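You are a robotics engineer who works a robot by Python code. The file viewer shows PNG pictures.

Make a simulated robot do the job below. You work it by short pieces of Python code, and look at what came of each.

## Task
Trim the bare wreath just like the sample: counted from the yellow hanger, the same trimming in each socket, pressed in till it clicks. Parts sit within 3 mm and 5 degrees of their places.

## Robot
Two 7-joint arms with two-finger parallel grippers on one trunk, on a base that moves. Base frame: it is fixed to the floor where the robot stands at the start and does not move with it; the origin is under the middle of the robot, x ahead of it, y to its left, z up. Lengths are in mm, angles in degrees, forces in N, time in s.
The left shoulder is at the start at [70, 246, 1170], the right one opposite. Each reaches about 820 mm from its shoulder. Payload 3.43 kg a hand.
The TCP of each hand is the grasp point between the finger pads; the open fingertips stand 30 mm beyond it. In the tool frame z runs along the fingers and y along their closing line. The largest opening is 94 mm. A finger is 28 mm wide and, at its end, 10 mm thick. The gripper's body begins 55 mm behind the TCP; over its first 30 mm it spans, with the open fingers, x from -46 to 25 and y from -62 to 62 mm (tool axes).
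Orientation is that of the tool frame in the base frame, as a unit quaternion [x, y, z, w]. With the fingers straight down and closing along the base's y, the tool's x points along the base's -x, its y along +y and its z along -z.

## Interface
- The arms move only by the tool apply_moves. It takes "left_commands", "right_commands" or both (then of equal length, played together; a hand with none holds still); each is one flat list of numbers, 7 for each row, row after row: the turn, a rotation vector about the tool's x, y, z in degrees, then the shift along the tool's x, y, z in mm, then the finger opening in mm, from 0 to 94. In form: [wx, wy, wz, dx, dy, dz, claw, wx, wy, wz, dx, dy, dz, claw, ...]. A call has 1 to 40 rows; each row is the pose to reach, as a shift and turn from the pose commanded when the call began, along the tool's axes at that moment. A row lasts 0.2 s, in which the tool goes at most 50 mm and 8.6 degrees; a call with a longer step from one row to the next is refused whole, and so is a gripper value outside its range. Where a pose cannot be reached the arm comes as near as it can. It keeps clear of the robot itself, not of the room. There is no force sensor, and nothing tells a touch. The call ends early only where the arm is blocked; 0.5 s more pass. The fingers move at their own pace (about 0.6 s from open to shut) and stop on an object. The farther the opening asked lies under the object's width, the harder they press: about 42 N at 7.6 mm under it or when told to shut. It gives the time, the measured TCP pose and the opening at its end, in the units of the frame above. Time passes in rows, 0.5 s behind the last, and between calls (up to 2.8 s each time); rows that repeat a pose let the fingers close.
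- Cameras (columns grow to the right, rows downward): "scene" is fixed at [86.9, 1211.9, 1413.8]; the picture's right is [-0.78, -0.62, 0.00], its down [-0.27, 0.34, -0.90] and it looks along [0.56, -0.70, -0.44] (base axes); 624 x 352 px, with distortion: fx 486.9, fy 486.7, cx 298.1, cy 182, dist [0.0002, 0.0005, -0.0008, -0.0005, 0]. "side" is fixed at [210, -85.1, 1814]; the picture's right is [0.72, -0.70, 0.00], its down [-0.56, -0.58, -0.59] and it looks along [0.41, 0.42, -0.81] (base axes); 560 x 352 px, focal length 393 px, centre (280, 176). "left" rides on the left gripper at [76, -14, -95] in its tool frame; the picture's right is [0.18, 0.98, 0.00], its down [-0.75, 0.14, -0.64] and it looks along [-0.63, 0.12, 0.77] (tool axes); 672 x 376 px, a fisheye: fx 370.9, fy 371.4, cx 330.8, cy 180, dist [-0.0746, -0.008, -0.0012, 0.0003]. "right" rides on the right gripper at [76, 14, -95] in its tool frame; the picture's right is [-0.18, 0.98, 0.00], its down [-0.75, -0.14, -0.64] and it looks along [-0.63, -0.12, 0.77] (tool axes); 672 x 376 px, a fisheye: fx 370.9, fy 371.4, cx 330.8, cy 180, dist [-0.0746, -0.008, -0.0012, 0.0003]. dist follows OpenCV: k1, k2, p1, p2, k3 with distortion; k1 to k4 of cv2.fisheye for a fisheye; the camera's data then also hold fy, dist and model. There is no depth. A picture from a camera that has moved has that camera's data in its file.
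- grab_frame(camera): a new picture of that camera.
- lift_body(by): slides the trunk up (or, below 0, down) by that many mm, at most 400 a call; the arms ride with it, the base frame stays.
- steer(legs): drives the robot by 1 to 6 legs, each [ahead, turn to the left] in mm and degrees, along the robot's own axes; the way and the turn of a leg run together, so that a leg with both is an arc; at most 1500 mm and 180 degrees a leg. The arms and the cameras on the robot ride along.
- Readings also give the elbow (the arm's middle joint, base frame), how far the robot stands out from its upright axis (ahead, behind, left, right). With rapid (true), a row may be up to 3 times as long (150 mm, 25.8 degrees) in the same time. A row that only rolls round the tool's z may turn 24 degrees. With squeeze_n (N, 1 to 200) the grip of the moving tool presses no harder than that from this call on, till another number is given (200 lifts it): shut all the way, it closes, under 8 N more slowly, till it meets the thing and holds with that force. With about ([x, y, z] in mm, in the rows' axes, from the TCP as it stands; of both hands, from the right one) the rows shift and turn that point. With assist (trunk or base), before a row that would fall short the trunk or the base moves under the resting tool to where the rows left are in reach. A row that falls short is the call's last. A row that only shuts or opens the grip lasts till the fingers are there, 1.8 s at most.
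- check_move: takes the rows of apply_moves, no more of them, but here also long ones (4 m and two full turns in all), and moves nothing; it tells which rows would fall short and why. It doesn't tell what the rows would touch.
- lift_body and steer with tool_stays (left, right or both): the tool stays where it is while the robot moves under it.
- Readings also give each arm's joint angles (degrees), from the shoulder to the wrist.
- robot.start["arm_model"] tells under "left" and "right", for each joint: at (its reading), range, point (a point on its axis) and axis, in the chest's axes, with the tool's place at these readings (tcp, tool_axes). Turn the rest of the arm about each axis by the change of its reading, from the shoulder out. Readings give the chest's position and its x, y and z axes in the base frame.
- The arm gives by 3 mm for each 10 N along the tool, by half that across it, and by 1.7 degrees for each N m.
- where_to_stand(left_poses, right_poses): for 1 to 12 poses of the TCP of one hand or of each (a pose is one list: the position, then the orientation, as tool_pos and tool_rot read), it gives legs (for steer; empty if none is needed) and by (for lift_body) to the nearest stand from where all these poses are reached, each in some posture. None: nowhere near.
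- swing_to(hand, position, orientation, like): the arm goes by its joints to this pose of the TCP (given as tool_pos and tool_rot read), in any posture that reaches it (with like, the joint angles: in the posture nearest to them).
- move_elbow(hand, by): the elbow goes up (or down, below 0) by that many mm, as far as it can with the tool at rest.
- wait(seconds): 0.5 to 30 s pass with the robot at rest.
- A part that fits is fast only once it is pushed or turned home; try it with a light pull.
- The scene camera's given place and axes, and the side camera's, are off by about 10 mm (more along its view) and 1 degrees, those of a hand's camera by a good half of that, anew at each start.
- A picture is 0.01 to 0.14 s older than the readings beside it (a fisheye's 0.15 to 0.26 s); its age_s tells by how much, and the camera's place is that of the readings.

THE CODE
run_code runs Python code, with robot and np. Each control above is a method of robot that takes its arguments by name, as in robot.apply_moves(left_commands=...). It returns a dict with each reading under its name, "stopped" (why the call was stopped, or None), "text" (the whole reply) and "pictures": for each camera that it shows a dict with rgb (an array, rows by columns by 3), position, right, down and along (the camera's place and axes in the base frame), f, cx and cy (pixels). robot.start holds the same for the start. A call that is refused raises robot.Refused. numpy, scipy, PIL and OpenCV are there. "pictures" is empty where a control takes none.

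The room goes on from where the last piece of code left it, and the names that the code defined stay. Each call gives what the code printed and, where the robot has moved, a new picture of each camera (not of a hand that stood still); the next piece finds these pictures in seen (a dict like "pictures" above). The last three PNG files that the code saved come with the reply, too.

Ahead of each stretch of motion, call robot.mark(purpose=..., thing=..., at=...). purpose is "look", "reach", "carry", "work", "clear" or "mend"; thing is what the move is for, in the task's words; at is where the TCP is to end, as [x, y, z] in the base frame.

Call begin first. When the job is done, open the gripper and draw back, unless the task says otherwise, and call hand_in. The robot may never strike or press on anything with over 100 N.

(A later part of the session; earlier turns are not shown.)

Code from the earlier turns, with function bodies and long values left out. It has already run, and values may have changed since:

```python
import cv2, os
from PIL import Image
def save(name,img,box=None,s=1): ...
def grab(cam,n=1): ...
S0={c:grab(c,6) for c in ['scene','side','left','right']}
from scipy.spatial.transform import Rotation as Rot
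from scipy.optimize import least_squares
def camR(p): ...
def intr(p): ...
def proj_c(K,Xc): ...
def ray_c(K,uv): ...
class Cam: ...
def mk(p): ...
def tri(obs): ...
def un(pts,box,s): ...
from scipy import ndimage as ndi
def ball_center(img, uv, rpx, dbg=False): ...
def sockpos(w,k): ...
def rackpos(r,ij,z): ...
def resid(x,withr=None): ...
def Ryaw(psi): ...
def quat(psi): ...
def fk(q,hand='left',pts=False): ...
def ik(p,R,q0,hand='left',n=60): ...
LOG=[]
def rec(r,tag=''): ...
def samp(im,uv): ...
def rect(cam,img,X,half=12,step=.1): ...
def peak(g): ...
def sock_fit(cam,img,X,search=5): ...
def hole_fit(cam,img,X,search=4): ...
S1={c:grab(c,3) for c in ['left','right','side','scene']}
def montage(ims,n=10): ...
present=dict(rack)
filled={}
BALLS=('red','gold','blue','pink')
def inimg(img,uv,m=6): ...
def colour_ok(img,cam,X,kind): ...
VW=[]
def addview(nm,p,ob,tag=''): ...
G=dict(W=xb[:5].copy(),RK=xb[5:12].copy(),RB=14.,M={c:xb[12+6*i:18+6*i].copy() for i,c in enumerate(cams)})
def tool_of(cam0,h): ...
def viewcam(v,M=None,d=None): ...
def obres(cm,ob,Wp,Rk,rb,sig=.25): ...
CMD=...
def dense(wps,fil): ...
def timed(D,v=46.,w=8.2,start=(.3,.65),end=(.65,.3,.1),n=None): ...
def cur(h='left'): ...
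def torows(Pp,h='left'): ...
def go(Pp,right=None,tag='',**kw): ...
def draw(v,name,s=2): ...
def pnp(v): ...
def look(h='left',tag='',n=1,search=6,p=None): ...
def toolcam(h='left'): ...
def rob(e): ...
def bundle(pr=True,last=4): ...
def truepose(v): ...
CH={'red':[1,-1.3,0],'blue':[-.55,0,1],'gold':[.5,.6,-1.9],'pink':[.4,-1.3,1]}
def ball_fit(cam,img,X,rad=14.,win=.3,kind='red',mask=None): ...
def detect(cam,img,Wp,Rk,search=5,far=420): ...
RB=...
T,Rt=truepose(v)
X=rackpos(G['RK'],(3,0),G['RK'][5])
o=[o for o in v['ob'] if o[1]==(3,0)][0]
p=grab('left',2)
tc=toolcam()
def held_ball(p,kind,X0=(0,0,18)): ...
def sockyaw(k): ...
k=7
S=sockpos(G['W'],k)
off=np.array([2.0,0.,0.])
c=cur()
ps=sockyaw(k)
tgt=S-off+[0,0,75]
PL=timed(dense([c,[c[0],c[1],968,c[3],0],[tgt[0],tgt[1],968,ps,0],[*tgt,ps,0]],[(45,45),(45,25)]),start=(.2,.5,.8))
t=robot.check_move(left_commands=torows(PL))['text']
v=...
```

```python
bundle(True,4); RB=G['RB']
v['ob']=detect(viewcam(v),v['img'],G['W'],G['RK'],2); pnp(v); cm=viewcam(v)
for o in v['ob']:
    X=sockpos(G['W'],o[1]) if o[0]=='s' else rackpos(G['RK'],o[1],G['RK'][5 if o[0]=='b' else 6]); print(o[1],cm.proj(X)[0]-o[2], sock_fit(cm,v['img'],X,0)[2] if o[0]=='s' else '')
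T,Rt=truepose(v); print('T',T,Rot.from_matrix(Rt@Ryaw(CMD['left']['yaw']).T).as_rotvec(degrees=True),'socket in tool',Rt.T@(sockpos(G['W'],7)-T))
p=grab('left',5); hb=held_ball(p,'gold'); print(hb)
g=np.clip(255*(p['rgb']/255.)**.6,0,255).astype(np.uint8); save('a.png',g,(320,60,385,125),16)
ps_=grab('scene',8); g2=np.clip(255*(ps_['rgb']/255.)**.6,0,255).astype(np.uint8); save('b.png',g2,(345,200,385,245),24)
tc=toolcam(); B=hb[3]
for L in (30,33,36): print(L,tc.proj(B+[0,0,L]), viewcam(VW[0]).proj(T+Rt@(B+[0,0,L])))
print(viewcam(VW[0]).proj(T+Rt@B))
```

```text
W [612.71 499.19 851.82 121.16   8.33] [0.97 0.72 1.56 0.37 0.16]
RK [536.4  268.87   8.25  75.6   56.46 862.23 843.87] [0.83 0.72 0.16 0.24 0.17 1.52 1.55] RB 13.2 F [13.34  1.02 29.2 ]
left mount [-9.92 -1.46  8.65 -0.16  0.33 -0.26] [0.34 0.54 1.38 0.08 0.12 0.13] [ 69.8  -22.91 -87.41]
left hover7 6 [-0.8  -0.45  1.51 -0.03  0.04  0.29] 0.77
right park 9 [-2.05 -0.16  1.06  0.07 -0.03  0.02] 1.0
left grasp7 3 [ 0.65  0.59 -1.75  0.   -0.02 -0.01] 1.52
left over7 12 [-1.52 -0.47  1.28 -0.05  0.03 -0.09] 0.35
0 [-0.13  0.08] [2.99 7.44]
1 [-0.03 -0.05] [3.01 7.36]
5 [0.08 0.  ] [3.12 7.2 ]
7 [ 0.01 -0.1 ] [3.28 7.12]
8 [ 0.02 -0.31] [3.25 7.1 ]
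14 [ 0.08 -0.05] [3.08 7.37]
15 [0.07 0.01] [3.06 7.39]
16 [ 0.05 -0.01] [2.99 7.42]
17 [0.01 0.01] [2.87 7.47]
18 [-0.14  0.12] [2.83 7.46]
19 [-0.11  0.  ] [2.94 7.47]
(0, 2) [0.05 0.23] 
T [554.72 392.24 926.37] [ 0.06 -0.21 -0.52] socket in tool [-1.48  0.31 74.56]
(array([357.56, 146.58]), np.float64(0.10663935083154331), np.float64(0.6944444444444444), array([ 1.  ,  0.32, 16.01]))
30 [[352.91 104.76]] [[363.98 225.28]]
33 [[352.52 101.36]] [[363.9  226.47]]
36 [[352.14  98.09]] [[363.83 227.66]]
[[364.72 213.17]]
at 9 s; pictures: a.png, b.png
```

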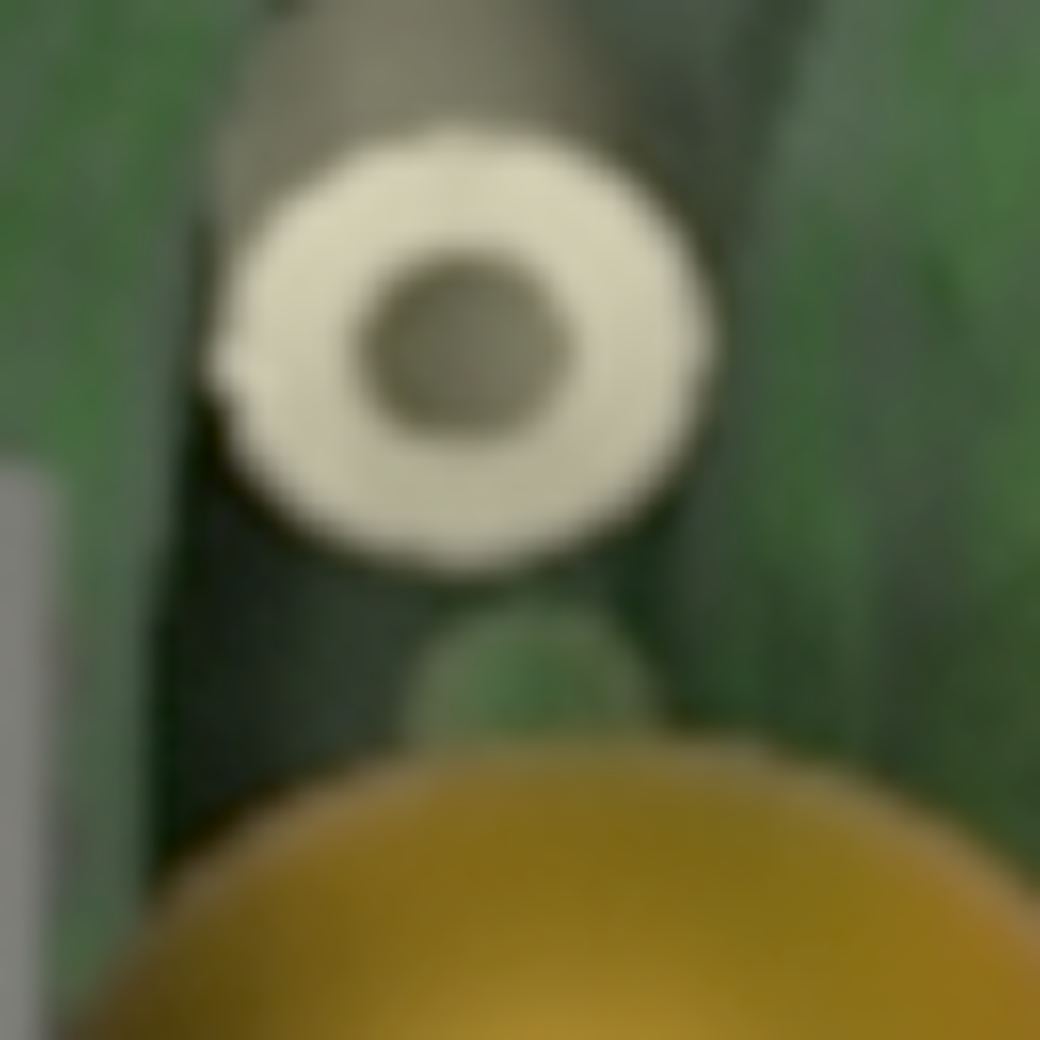

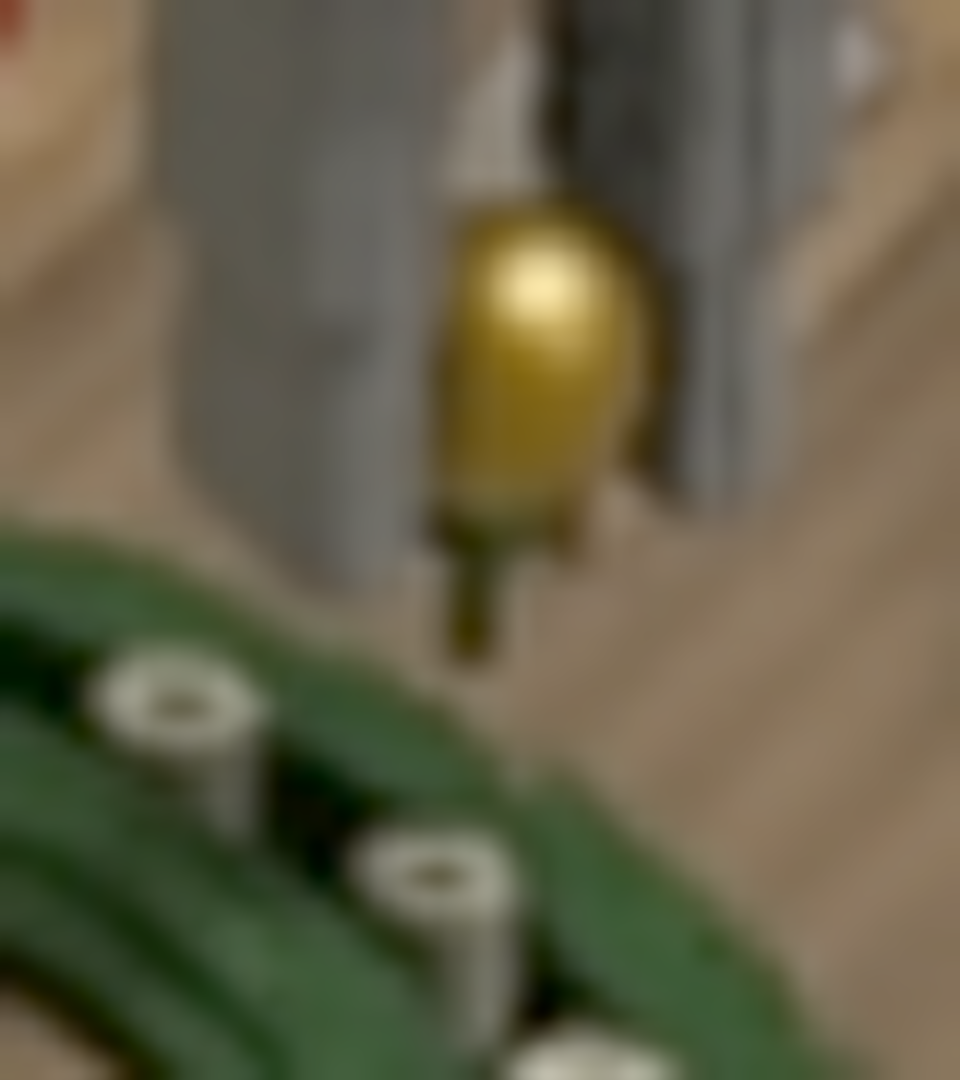

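```python
B=tc.C+tc.ray(hb[0])[0]*((16.8-tc.C[2])/tc.ray(hb[0])[0][2]); print(B)
tipw=T+Rt@(B+[0,0,34.3]); S=sockpos(G['W'],7); dv=S-tipw; print(dv)
c=cur(); tgt=c[:3]+dv+[0,0,-4]
PL=np.array([[*(c[:2]+dv[:2]*s),z,c[3],0] for s,z in [(.7,c[2]-8),(1,c[2]-17),(1,tgt[2]+6),(1,tgt[2]+2.5),(1,tgt[2])]])
robot.mark(purpose='carry',thing='gold ball',at=tgt.tolist())
r=go(PL,tag='enter')
v=look('left','in7',2,4); print([(o[1]) for o in v['ob']],v['d']); T,Rt=truepose(v); print('T',T,T-CMD['left']['p'],'socket in tool',Rt.T@(S-T)); print(held_ball(dict(rgb=v['img']),'gold'))
def gam(im,g=.6): return np.clip(255*(im/255.)**g,0,255).astype(np.uint8)
save('a.png',gam(v['img']),(300,60,410,170),10); save('b.png',gam(grab('scene',6)['rgb']),(340,205,390,255),20)
```

```text
[ 0.47  0.5  16.8 ]
[  1.72  -1.07 -23.45]
enter t 10.9 cmd [555.48 390.53 899.19 -27.63   0.  ] err [ 1.92 -0.23 -0.09] [ 0.17 -0.28 -0.38] gap 26.2 j7 154.6 
[0, 1, 5, 8, 17, 18, 19] [-1.95  0.8  -2.2   0.    0.06  0.1 ]
T [556.23 391.38 897.24] [ 0.75  0.85 -1.95] socket in tool [ 0.23  0.42 45.42]
(array([357.56, 146.52]), np.float64(0.10657994031636597), np.float64(0.6111111111111112), array([ 0.97,  0.33, 16.08]))
at 11 s; pictures: scene, left, side, a.png, b.png
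```

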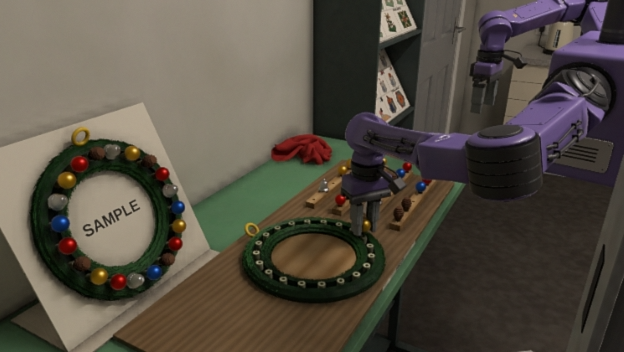

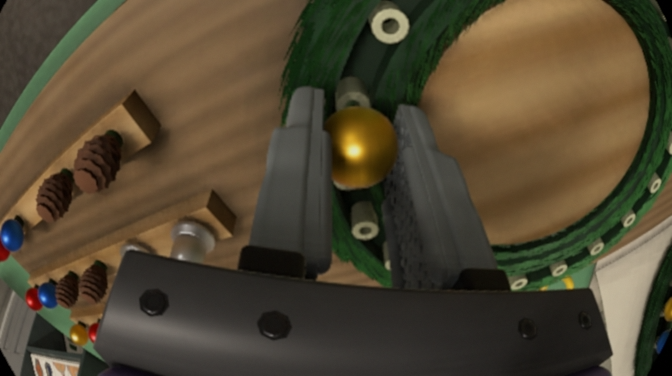

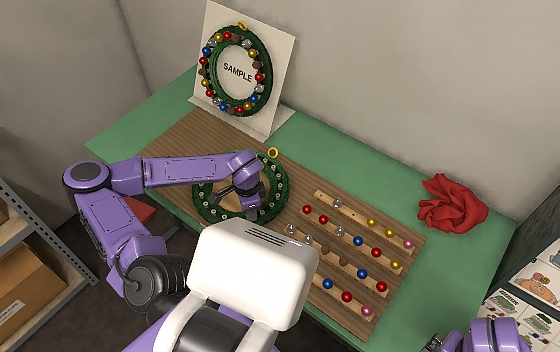

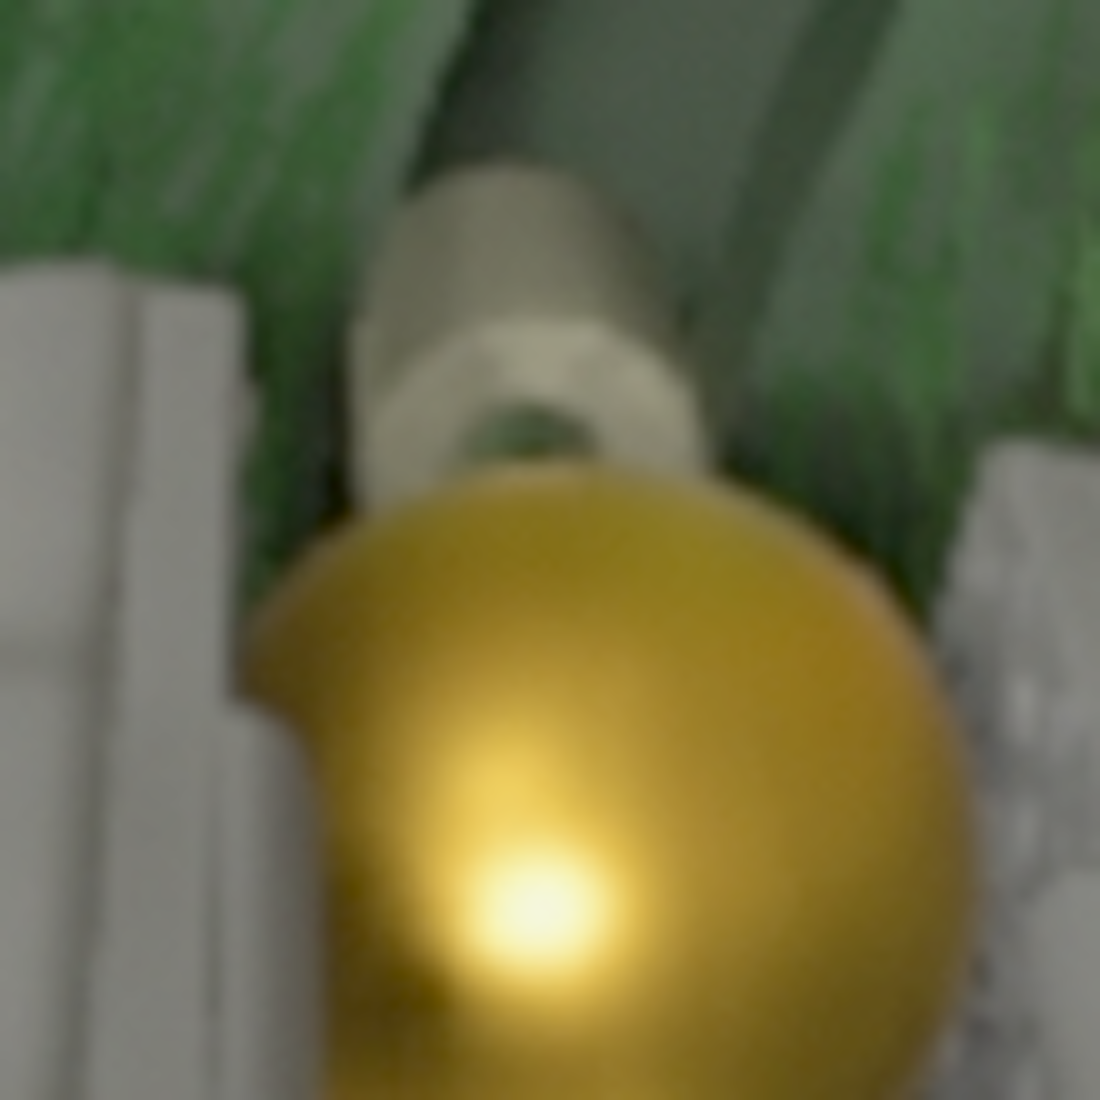

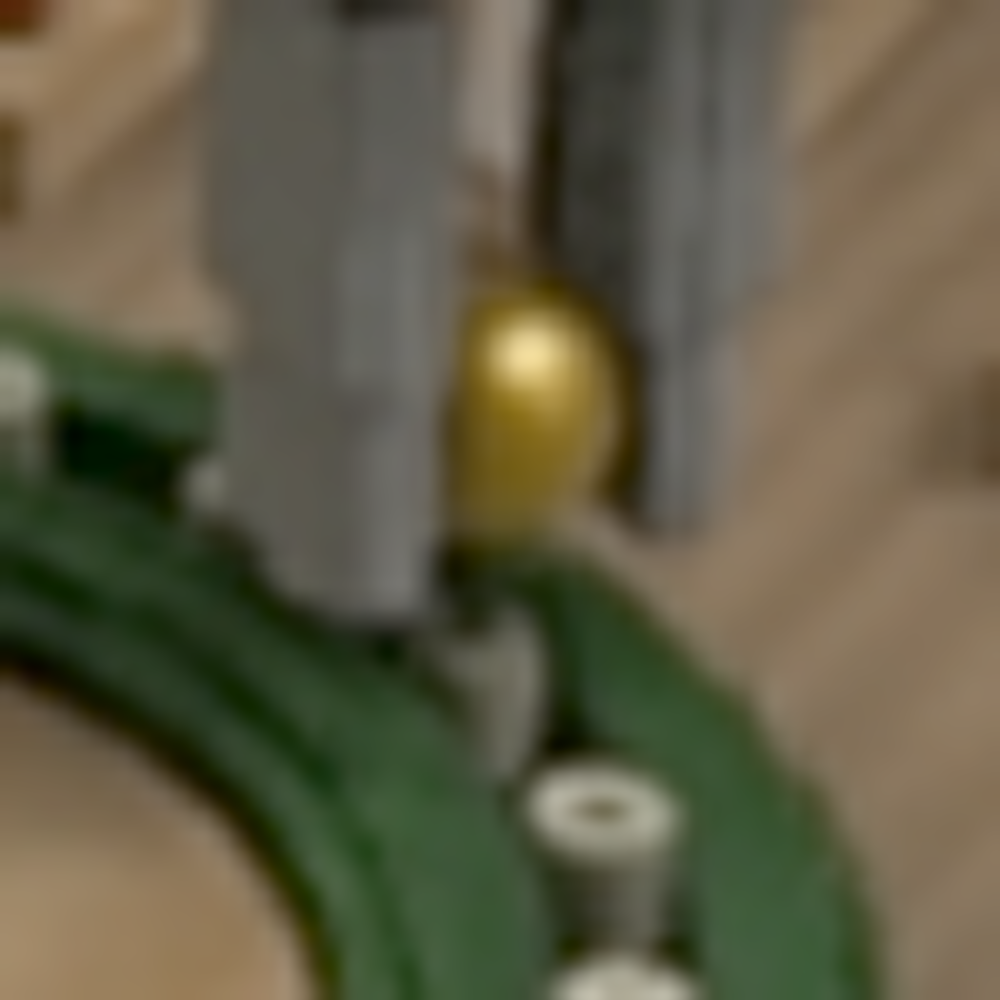

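```python
def state(tag,kind,k,show=False):
    v=look('left',tag,2,3); T,Rt=truepose(v); S=sockpos(G['W'],k); st=Rt.T@(S-T)
    s=f"{tag}: n={len(v['ob'])} T-cmd {T-CMD['left']['p']} sock in tool {st}"
    if kind in BALLS:
        hb=held_ball(dict(rgb=v['img']),kind); s+=f" ball px {hb[0]} {hb[3]}"
    s8=[(o[1],o[2]) for o in v['ob'] if o[0]=='s' and (o[1]-k)%20 in (1,19,2,18)]
    print(s,s8); return v
robot.mark(purpose='work',thing='gold ball',at=(CMD['left']['p']-[0,0,17]).tolist())
c=cur(); r=go([c-[0,0,z,0,0] for z in (4,8,11)],tag='seat'); v=state('seat','gold',7)
save('a.png',gam(v['img']),(300,60,410,170),8)
```

```text
seat t 11.8 cmd [555.48 390.53 888.19 -27.63   0.  ] err [2.22 0.07 0.41] [ 0.22 -0.05 -0.27] gap 26.2 j7 155.9 
seat: n=7 T-cmd [ 0.86  0.51 -0.56] sock in tool [ 0.33  0.74 35.81] ball px [357.51 146.16] [ 1.31  0.22 15.79] [(5, array([366.16, 244.26])), (6, array([348.76, 192.47])), (8, array([395.54,  32.97]))]
at 12 s; pictures: scene, left, side, a.png
```

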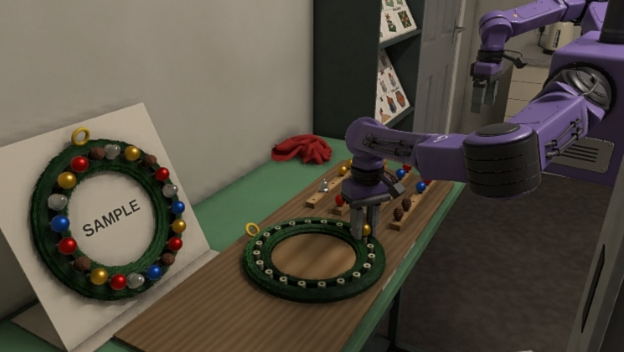

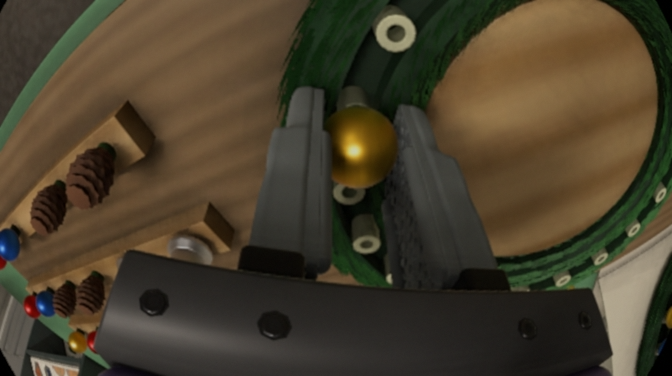

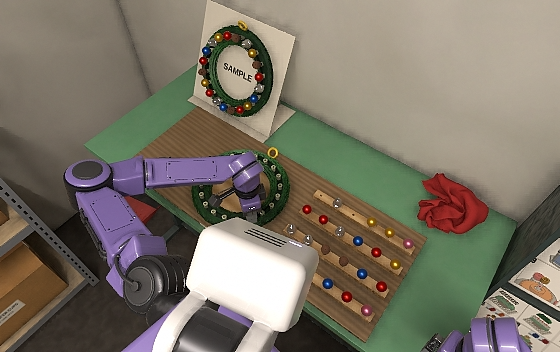

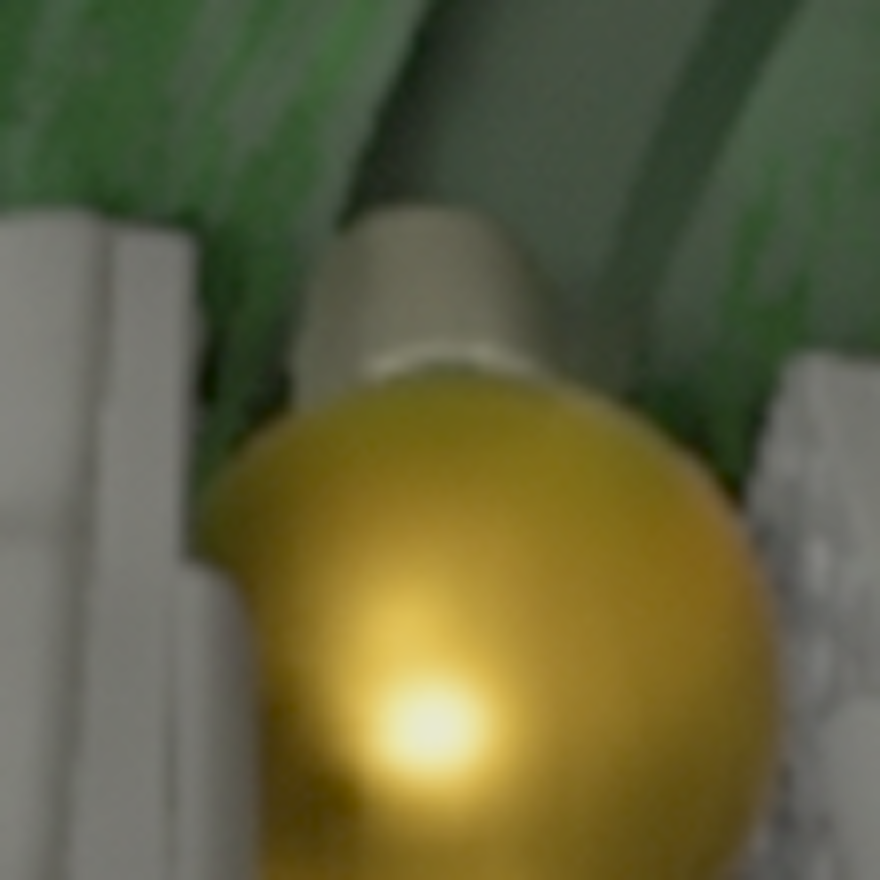

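```python
c=cur(); r=go([c-[0,0,z,0,0] for z in (3,6)],tag='press'); v=state('press','gold',7)
save('a.png',gam(v['img']),(300,60,410,170),8)
```

```text
press t 12.6 cmd [555.48 390.53 882.19 -27.63   0.  ] err [2.22 0.07 6.31] [ 0.2  -0.17 -0.27] gap 26.2 j7 156.2 
press: n=6 T-cmd [1.49 0.76 4.1 ] sock in tool [ 0.89  0.19 34.46] ball px [357.42 146.08] [ 1.65  0.07 15.31] [(5, array([365.5 , 245.12])), (8, array([395.05,  32.41]))]
at 13 s; pictures: scene, side, a.png
```

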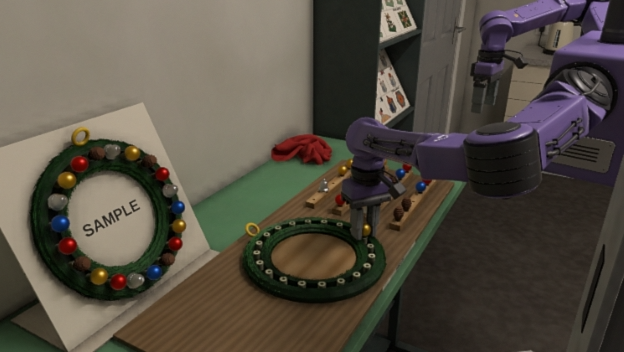

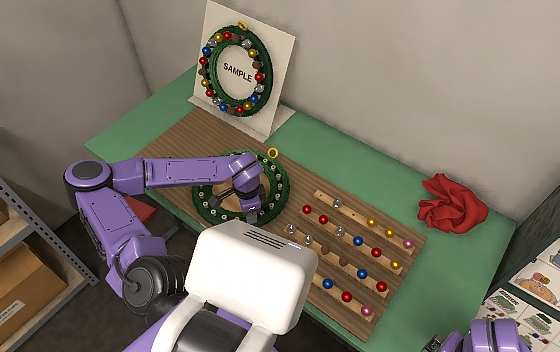

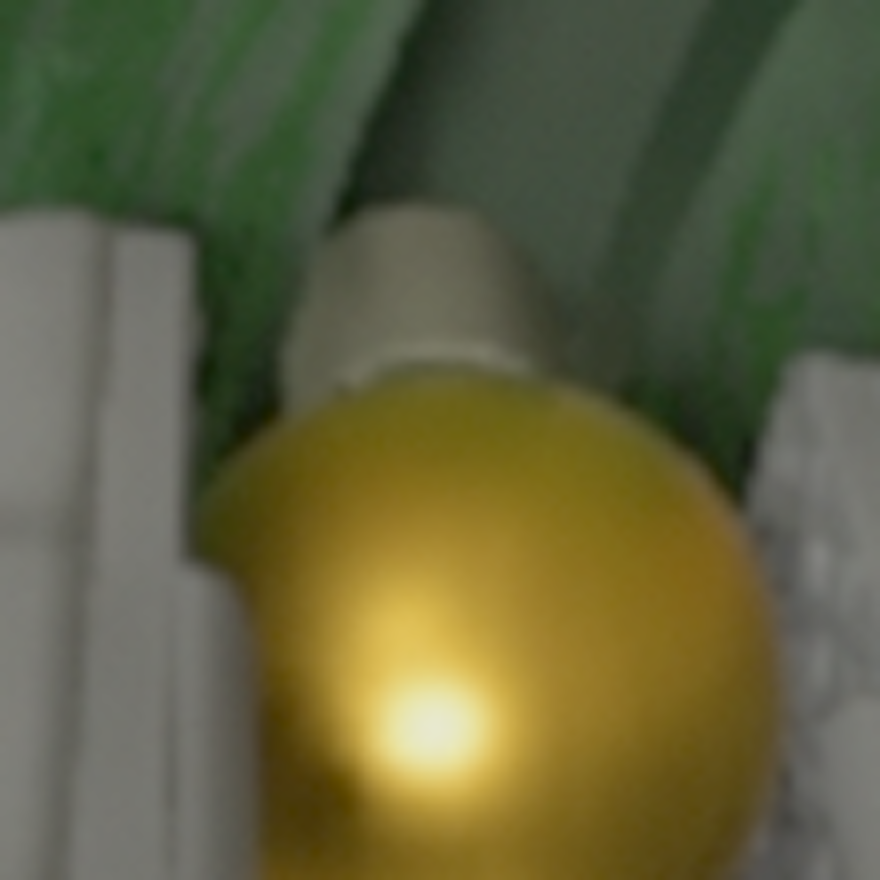

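```python
c=cur(); r=go([c+[0,0,z,0,0] for z in (5,8.7)],tag='pull'); v=state('pull','gold',7)
save('a.png',gam(v['img']),(300,60,410,170),8)
for vv in VW[-4:]: print(vv['tag'],[(o[1],o[2]) for o in vv['ob']])
```

```text
pull t 13.5 cmd [555.48 390.53 890.89 -27.63   0.  ] err [ 2.02 -0.93  0.41] [-0.03 -0.11 -0.38] gap 26.2 j7 155.8 
pull: n=6 T-cmd [ 1.42  0.86 -4.02] sock in tool [ 0.67  0.22 35.04] ball px [357.57 146.24] [ 1.34  0.22 15.7 ] [(5, array([365.24, 245.2 ])), (8, array([394.96,  32.33]))]
in7 [(0, array([559.41, 270.18])), (1, array([518.68, 283.97])), (5, array([364.92, 230.4 ])), (8, array([390.03,  25.74])), (17, array([655.38, 185.48])), (18, array([629.12, 220.18])), (19, array([596.73, 248.72]))]
seat [(0, array([563.01, 280.51])), (5, array([366.16, 244.26])), (6, array([348.76, 192.47])), (8, array([395.54,  32.97])), (17, array([660.64, 194.86])), (18, array([633.87, 229.78])), (19, array([600.73, 258.67]))]
press [(0, array([562.96, 281.2 ])), (5, array([365.5 , 245.12])), (8, array([395.05,  32.41])), (17, array([661.  , 195.54])), (18, array([634.04, 230.48])), (19, array([600.94, 259.26]))]
pull [(0, array([562.55, 281.72])), (5, array([365.24, 245.2 ])), (8, array([394.96,  32.33])), (17, array([660.92, 195.9 ])), (18, array([633.93, 230.89])), (19, array([600.69, 259.81]))]
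at 13 s; pictures: scene, side, a.png
```

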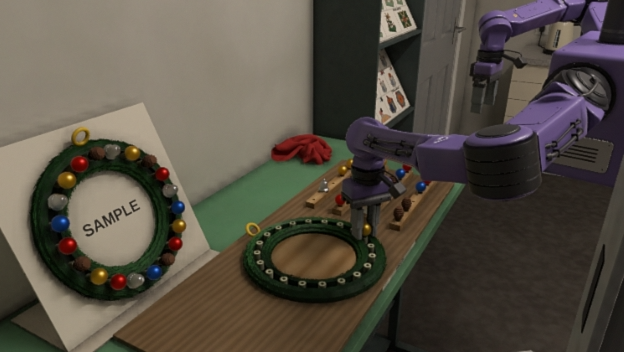

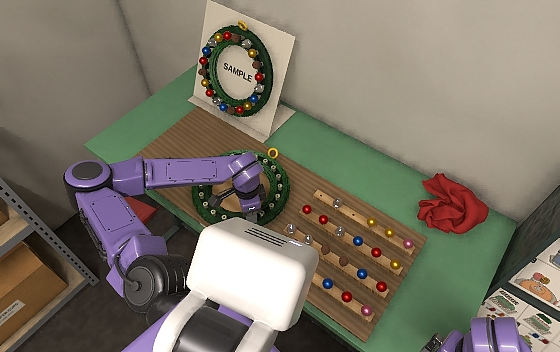

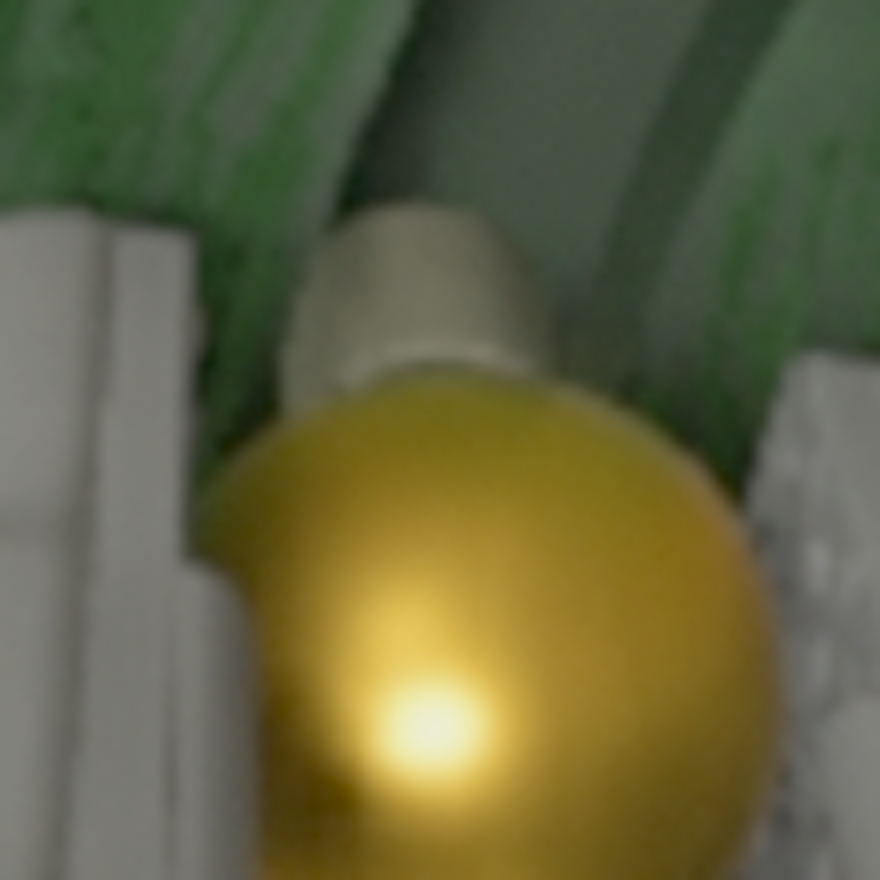

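```python
def shift(a,b,box):
    A=a[box[1]:box[3],box[0]:box[2]].astype(np.float32).mean(2); B_=b[box[1]:box[3],box[0]:box[2]].astype(np.float32).mean(2)
    M=np.eye(2,3,dtype=np.float32)
    try: cc,M=cv2.findTransformECC(A,B_,M,cv2.MOTION_TRANSLATION,(3,100,1e-5),None,3); return M[:,2]
    except Exception as e: return None
for a,b in [(-3,-2),(-2,-1)]:
    print(VW[a]['tag'],VW[b]['tag'],'rack',shift(VW[a]['img'],VW[b]['img'],(60,95,160,210)),'rack2',shift(VW[a]['img'],VW[b]['img'],(160,195,240,250)),'sock8',shift(VW[a]['img'],VW[b]['img'],(365,3,425,60)),'disc',shift(VW[a]['img'],VW[b]['img'],(480,40,620,180)))
pn=grab('scene',4); sn=grab('side',4)
for nm,p,v0 in [('scene',pn,VW[0]),('side',sn,VW[4])]:
    cm=viewcam(v0); o0={o[1]:o[2] for o in v0['ob'] if o[0]=='s'}
    for o in detect(cm,p['rgb'],G['W'],G['RK'],5):
        if o[0]=='s' and o[1] in o0: print(nm,o[1],o[2]-o0[o[1]],(cm.onz(o[2],G['W'][2])-cm.onz(o0[o[1]],G['W'][2]))[0,:2])
Image.fromarray(np.clip(128+3*(VW[-1]['img'].astype(int)-VW[-2]['img']),0,255).astype(np.uint8)).resize((1344,752)).save('a.png')
save('b.png',np.clip(128+3*(pn['rgb'].astype(int)-S0['scene']['rgb']),0,255).astype(np.uint8),(220,180,420,320),6)
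```

```text
seat press rack [-0.57  1.02] rack2 [-0.17  1.09] sock8 [-0.48 -0.53] disc [0.34 0.79]
press pull rack [0.62 0.34] rack2 [0.48 0.33] sock8 [-0.07 -0.08] disc [-0.01  0.65]
scene 0 [ 1.04 -0.19] [-1.27 -2.04]
scene 1 [ 1.35 -0.09] [-2.17 -2.19]
scene 2 [ 1.86 -0.24] [-2.71 -3.52]
scene 3 [1.1  0.01] [-2.06 -1.55]
scene 4 [1.9  0.03] [-3.58 -2.6 ]
scene 5 [ 1.1 -0.1] [-1.75 -1.93]
scene 8 [1.01 0.12] [-1.95 -0.92]
scene 9 [1.02 0.19] [-2.03 -0.66]
scene 10 [0.98 0.22] [-1.93 -0.55]
scene 11 [0.59 0.05] [-0.99 -0.57]
scene 12 [ 0.57 -0.09] [-0.7  -0.91]
scene 13 [0.8  0.15] [-1.47 -0.54]
scene 14 [ 0.87 -0.01] [-1.29 -1.04]
scene 15 [ 0.45 -0.28] [-0.12 -1.22]
scene 16 [ 0.82 -0.14] [-0.96 -1.35]
scene 17 [ 0.76 -0.19] [-0.77 -1.45]
scene 18 [ 1.01 -0.19] [-1.16 -1.84]
side 0 [0.01 0.65] [-1.83 -1.99]
side 4 [-0.56  0.71] [-2.99 -0.64]
side 5 [-0.5   0.59] [-2.48 -0.44]
side 9 [-0.69  0.41] [-2.28  0.34]
side 12 [-0.68  0.27] [-2.05  0.67]
at 13 s; pictures: a.png, b.png
```

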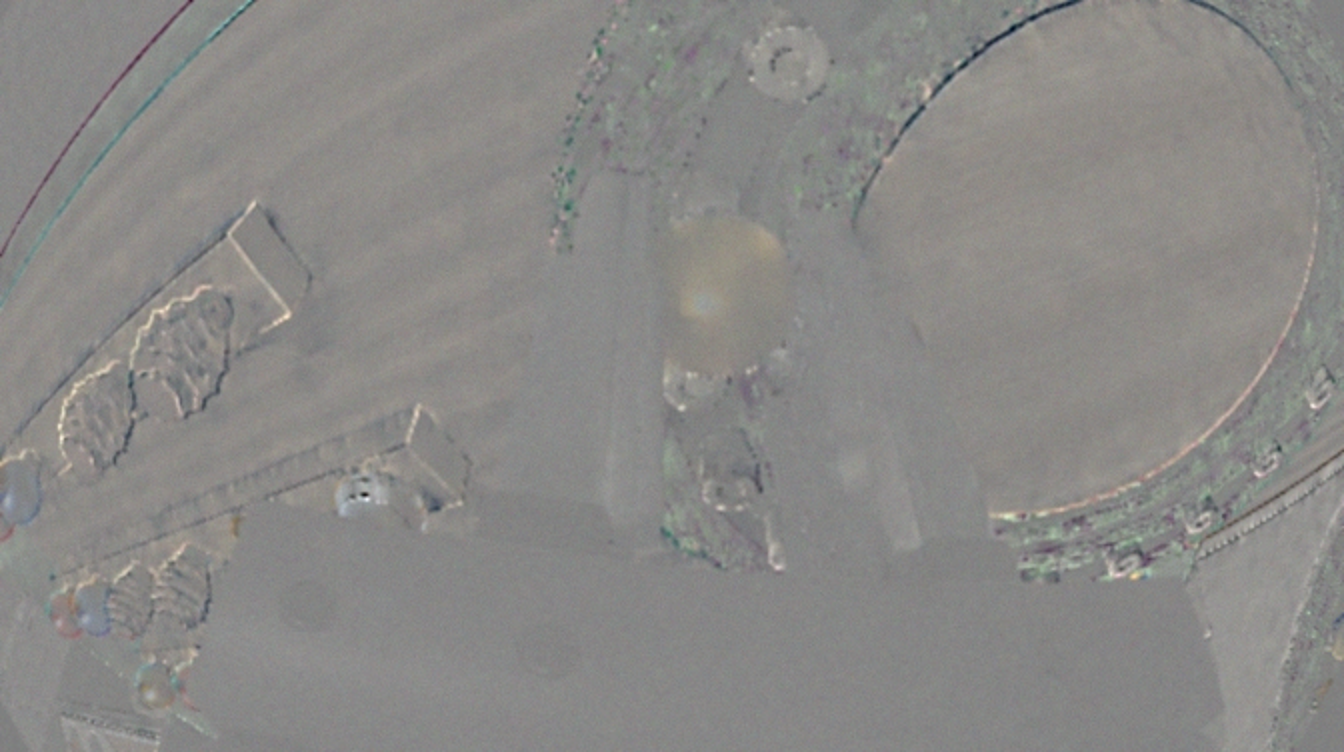

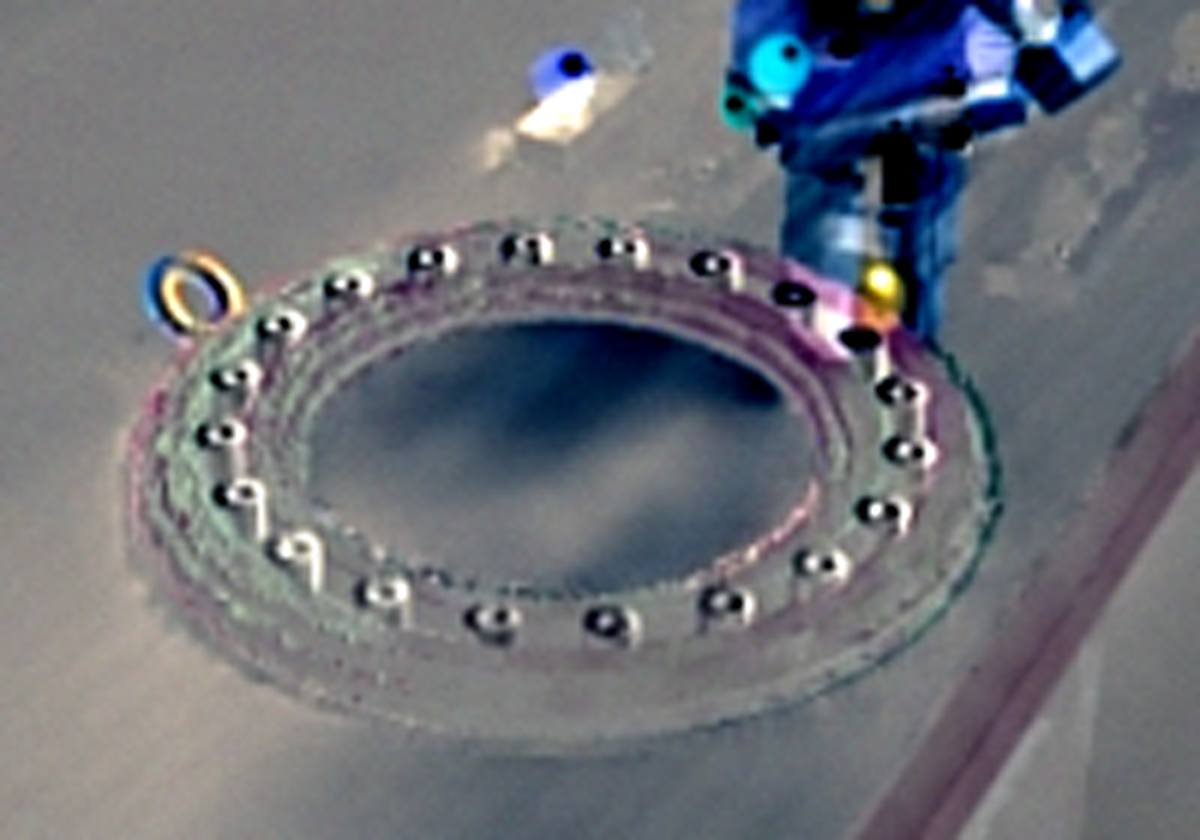

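```python
print(sorted(os.listdir('pics')))
for L in LOG[1:]:
    f_=fk(L['left_joint angles'])[0]; ca=np.array(L['chest axes']).T; print(L['tag'],L['cmd'][:3],np.array(L['left_tool_pos'])-L['cmd'][:3],ca@f_+L['chest position']-L['cmd'][:3],L['chest position'],L['left_joint angles'])
for vv in VW[-7:]: print(vv['tag'],tool_of(vv['c0'],vv['cam'])[0],truepose(vv)[0],vv['d'][3:])
```

```text
['000_left.json', '000_left.png', '000_right.json', '000_right.png', '000_scene.json', '000_scene.png', '000_side.json', '000_side.png', '001_left.json', '001_left.png', '001_right.json', '001_right.png', '001_scene.json', '001_scene.png', '001_side.json', '001_side.png', '002_scene.json', '002_scene.png', '003_scene.json', '003_scene.png', '004_scene.json', '004_scene.png', '005_scene.json', '005_scene.png', '006_scene.json', '006_scene.png', '007_scene.json', '007_scene.png', '008_side.json', '008_side.png', '009_side.json', '009_side.png', '010_side.json', '010_side.png', '011_side.json', '011_side.png', '012_side.json', '012_side.png', '013_side.json', '013_side.png', '014_left.json', '014_left.png', '015_left.json', '015_left.png', '016_left.json', '016_left.png', '017_left.json', '017_left.png', '018_left.json', '018_left.png', '019_left.json', '019_left.png', '020_right.json', '020_right.png', '021_right.json', '021_right.png', '022_right.json', '022_right.png', '023_right.json', '023_right.png', '024_right.json', '024_right.png', '025_right.json', '025_right.png', '027_left.json', '027_left.png', '027_right.json', '027_right.png', '027_scene.json', '027_scene.png', '027_side.json', '027_side.png', '029_left.json', '029_left.png', '029_right.json', '029_right.png', '029_scene.json', '029_scene.png', '029_side.json', '029_side.png', '030_left.json', '030_left.png', '031_left.json',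 '031_left.png', '032_left.json', '032_left.png', '033_right.json', '033_right.png', '034_right.json', '034_right.png', '035_right.json', '035_right.png', '036_side.json', '036_side.png', '037_side.json', '037_side.png', '038_side.json', '038_side.png', '039_scene.json', '039_scene.png', '040_scene.json', '040_scene.png', '041_scene.json', '041_scene.png', '043_left.json', '043_left.png', '043_right.json', '043_right.png', '043_scene.json', '043_scene.png', '043_side.json', '043_side.png', '046_left.json', '046_left.png', '046_right.json', '046_right.png', '046_scene.json', '046_scene.png', '046_side.json', '046_side.png', '047_left.json', '047_left.png', '048_left.json', '048_left.png', '049_right.json', '049_right.png', '050_right.json', '050_right.png', '052_left.json', '052_left.png', '053_left.json', '053_left.png', '054_left.json', '054_left.png', '054_right.json', '054_right.png', '054_scene.json', '054_scene.png', '054_side.json', '054_side.png', '055_scene.json', '055_scene.png', '056_scene.json', '056_scene.png', '057_scene.json', '057_scene.png', '059_left.json', '059_left.png', '060_left.json', '060_left.png', '061_left.json', '061_left.png', '061_right.json', '061_right.png', '061_scene.json', '061_scene.png', '061_side.json', '061_side.png', '064_left.json', '064_left.png', '065_left.json', '065_left.png', '066_scene.json', '066_scene.png', '067_scene.json', '067_scene.png', '068_scene.json', '068_scene.png', '069_left.json', '069_left.png', '069_right.json', '069_right.png', '069_scene.json', '069_scene.png', '069_side.json', '069_side.png', '070_left.json', '070_left.png', '071_left.json', '071_left.png', '072_left.json', '072_left.png', '073_left.json', '073_left.png', '074_left.json', '074_left.png', '075_scene.json', '075_scene.png', '076_scene.json',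 '076_scene.png', '077_scene.json', '077_scene.png', '078_scene.json', '078_scene.png', '079_scene.json', '079_scene.png', '080_scene.json', '080_scene.png', '081_scene.json', '081_scene.png', '082_scene.json', '082_scene.png', '084_left.json', '084_left.png', '085_left.json', '085_left.png', '086_scene.json', '086_scene.png', '087_scene.json', '087_scene.png', '088_scene.json', '088_scene.png', '089_scene.json', '089_scene.png', '090_scene.json', '090_scene.png', '091_scene.json', '091_scene.png', '092_left.json', '092_left.png', '092_right.json', '092_right.png', '092_scene.json', '092_scene.png', '092_side.json', '092_side.png', '094_left.json', '094_left.png', '095_left.json', '095_left.png', '096_left.json', '096_left.png', '096_right.json', '096_right.png', '096_scene.json', '096_scene.png', '096_side.json', '096_side.png', '098_left.json', '098_left.png', '099_left.json', '099_left.png', '100_left.json', '100_left.png', '100_right.json', '100_right.png', '100_scene.json', '100_scene.png', '100_side.json', '100_side.png', '102_left.json', '102_left.png', '103_left.json', '103_left.png', '104_left.json', '104_left.png', '104_right.json', '104_right.png', '104_scene.json', '104_scene.png', '104_side.json', '104_side.png', '105_scene.json', '105_scene.png', '106_scene.json', '106_scene.png', '107_scene.json', '107_scene.png', '108_scene.json', '108_scene.png', '109_side.json', '109_side.png', '110_side.json', '110_side.png', '111_side.json', '111_side.png', '112_side.json', '112_side.png']
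hover [749.84 308.04 955.  ] [1.96 0.66 0.6 ] [2.49 0.37 2.35] [176.5, -0.3, 1170.8] [109.4, 47.3, 57.8, 82.1, 79.6, 89.3, 122.6]
down [759.45 300.55 880.89] [ 3.45 -0.15  0.21] [ 2.28 -0.1   0.85] [176.2, -0.2, 1170.8] [99.3, 43.2, 58.6, 76.4, 80.5, 80.2, 125.7]
close [759.45 300.55 880.89] [ 3.75 -0.05  0.41] [ 2.62 -0.61  1.01] [176.2, -0.2, 1170.8] [99.3, 43.1, 58.6, 76.3, 80.6, 80.2, 125.7]
carry [553.76 391.6  926.64] [2.54 0.4  0.36] [2.68 0.26 0.32] [176.0, -0.0, 1170.8] [126.4, 95.3, 45.3, 124.3, 50.7, 102.2, 151.1]
enter [555.48 390.53 899.19] [ 1.92 -0.23 -0.09] [ 2.34 -0.    0.74] [176.3, -0.0, 1170.8] [124.7, 93.5, 41.8, 123.1, 51.8, 95.4, 154.6]
seat [555.48 390.53 888.19] [2.22 0.07 0.41] [ 2.08 -0.21  1.75] [176.1, -0.2, 1170.9] [124.0, 92.6, 40.5, 122.4, 52.5, 92.9, 155.9]
press [555.48 390.53 882.19] [2.22 0.07 6.31] [ 2.37 -0.04  7.36] [174.9, -1.2, 1171.1] [123.9, 92.3, 40.3, 122.1, 52.6, 92.4, 156.2]
pull [555.48 390.53 890.89] [ 2.02 -0.93  0.41] [ 1.9  -0.18 -2.61] [177.1, 0.6, 1168.6] [124.1, 93.0, 40.6, 122.8, 52.1, 93.3, 155.8]
park [ 532.4  -199.61 1038.88] [ 530.35 -199.77 1039.94] [ 0.07 -0.03  0.02]
grasp7 [760.49 300.06 880.99] [761.14 300.65 879.25] [ 0.   -0.02 -0.01]
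over7 [556.25 392.7  925.06] [554.72 392.24 926.37] [-0.06  0.03 -0.09]
in7 [558.18 390.58 899.44] [556.23 391.38 897.24] [0.   0.06 0.1 ]
seat [558.48 390.59 888.17] [556.34 391.04 887.63] [ 0.04 -0.11  0.26]
press [558.11 390.82 888.06] [556.96 391.29 886.28] [-0.13  0.09  0.28]
pull [556.96 390.59 889.04] [556.9  391.39 886.86] [0.05 0.01 0.38]
at 13 s; pictures: none, as the robot has not moved
```

```python
ref=S0['scene']['rgb']
for n in ('061','069','092','096','100','104'):
    im=np.array(Image.open(f'pics/{n}_scene.png').convert('RGB')); sm=np.array(Image.open(f'pics/{n}_side.png').convert('RGB'))
    print(n,'hanger',shift(ref,im,(240,219,262,240)),'near',shift(ref,im,(280,275,350,300)),'rack',shift(ref,im,(388,205,408,232)),'sample',shift(ref,im,(40,130,180,290)),'side hanger',shift(S1['side']['rgb'],sm,(265,144,281,160)))
```

```text
061 hanger [-0.05  0.45] near [-0.09 -0.01] rack [ 0.05 -0.02] sample [ 0. -0.] side hanger None
069 hanger [-0.01  0.07] near [-0.01  0.01] rack [-0.04  0.02] sample [0.01 0.02] side hanger None
092 hanger [0.4  0.14] near [-0.05  0.12] rack [-0.01  0.  ] sample [0.01 0.01] side hanger None
096 hanger [0.71 0.01] near [0.14 0.14] rack [-0.03 -0.  ] sample [0.   0.01] side hanger None
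100 hanger [0.85 0.  ] near [0.19 0.15] rack [-0.03 -0.03] sample [0.   0.01] side hanger None
104 hanger [ 1.21 -0.06] near [ 0.58 -0.06] rack [-0.03  0.01] sample [0.   0.01] side hanger None
at 13 s; pictures: none, as the robot has not moved
```

```python
byt={v_['tag']:v_ for v_ in VW if v_['cam']=='left'}
def vplane(v,X,hw=22,z0=-8,z1=52,st=.1):
    cm=viewcam(v); d=X-cm.C; d[2]=0; d/=np.linalg.norm(d); e=np.array([d[1],-d[0],0]); a=np.arange(-hw,hw,st); z=np.arange(z1,z0,-st); aa,zz=np.meshgrid(a,z)
    uv=cm.proj((X+aa[...,None]*e+zz[...,None]*np.array([0,0,1.])).reshape(-1,3)).reshape(*aa.shape,2).astype(np.float32)
    im=gam(cv2.remap(v['img'],uv[...,0],uv[...,1],cv2.INTER_CUBIC),.7)
    for zt in range(0,50,10): y=int((z1-zt)/st); im[y,::4]=(255,0,0)
    for at in (-15,-10,0,10,15): im[::6,int((at+hw)/st)]=(0,255,255)
    D=X+[0,0,20]-cm.C; print('elev',np.degrees(np.arctan2(-D[2],np.hypot(*D[:2])))); return im
RKp=lambda k:rackpos(G['RK'],k,G['RK'][6])
Image.fromarray(np.hstack([vplane(VW[0],RKp((1,0))),vplane(byt['over7'],RKp((1,0))),vplane(byt['grasp7'],RKp((2,2)))])).save('a.png')
Image.fromarray(np.hstack([vplane(VW[0],RKp((0,0))),vplane(byt['in7'],RKp((0,0))),vplane(byt['grasp7'],RKp((1,2)))])).save('b.png')
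# foliage height by plane sweep between two views
va,vb=byt['over7'],byt['seat']; ca,cb=viewcam(va),viewcam(vb); Wc=G['W']
for rad in (-34,-28,-22,-16,16,22,28):
    best=[]
    for dz in np.arange(-25,8,.5):
        ang=np.radians(Wc[4]-18*np.linspace(7.55,8.05,40)); rr=Wc[3]+rad+np.linspace(-3,3,13); A_,R_=np.meshgrid(ang,rr)
        X=np.stack([Wc[0]+R_*np.cos(A_),Wc[1]+R_*np.sin(A_),Wc[2]+dz+0*A_],-1).reshape(-1,3)
        a=samp(va['img'][...,1].astype(float),ca.proj(X)); b=samp(vb['img'][...,1].astype(float),cb.proj(X)); best.append((np.corrcoef(a,b)[0,1],dz))
    print(rad,np.round(max(best),2))
```

```text
elev 27.484205347209436
elev 39.762839667176735
elev 30.94559649083325
elev 28.051519910026503
elev 39.68522197312138
elev 27.34014314919194
-34 [ 0.96 -9.5 ]
-28 [ 0.97 -8.  ]
-22 [ 0.79 -3.  ]
-16 [  0.74 -13.5 ]
16 [  0.52 -25.  ]
22 [  0.65 -11.5 ]
28 [0.62 3.  ]
at 13 s; pictures: a.png, b.png
```

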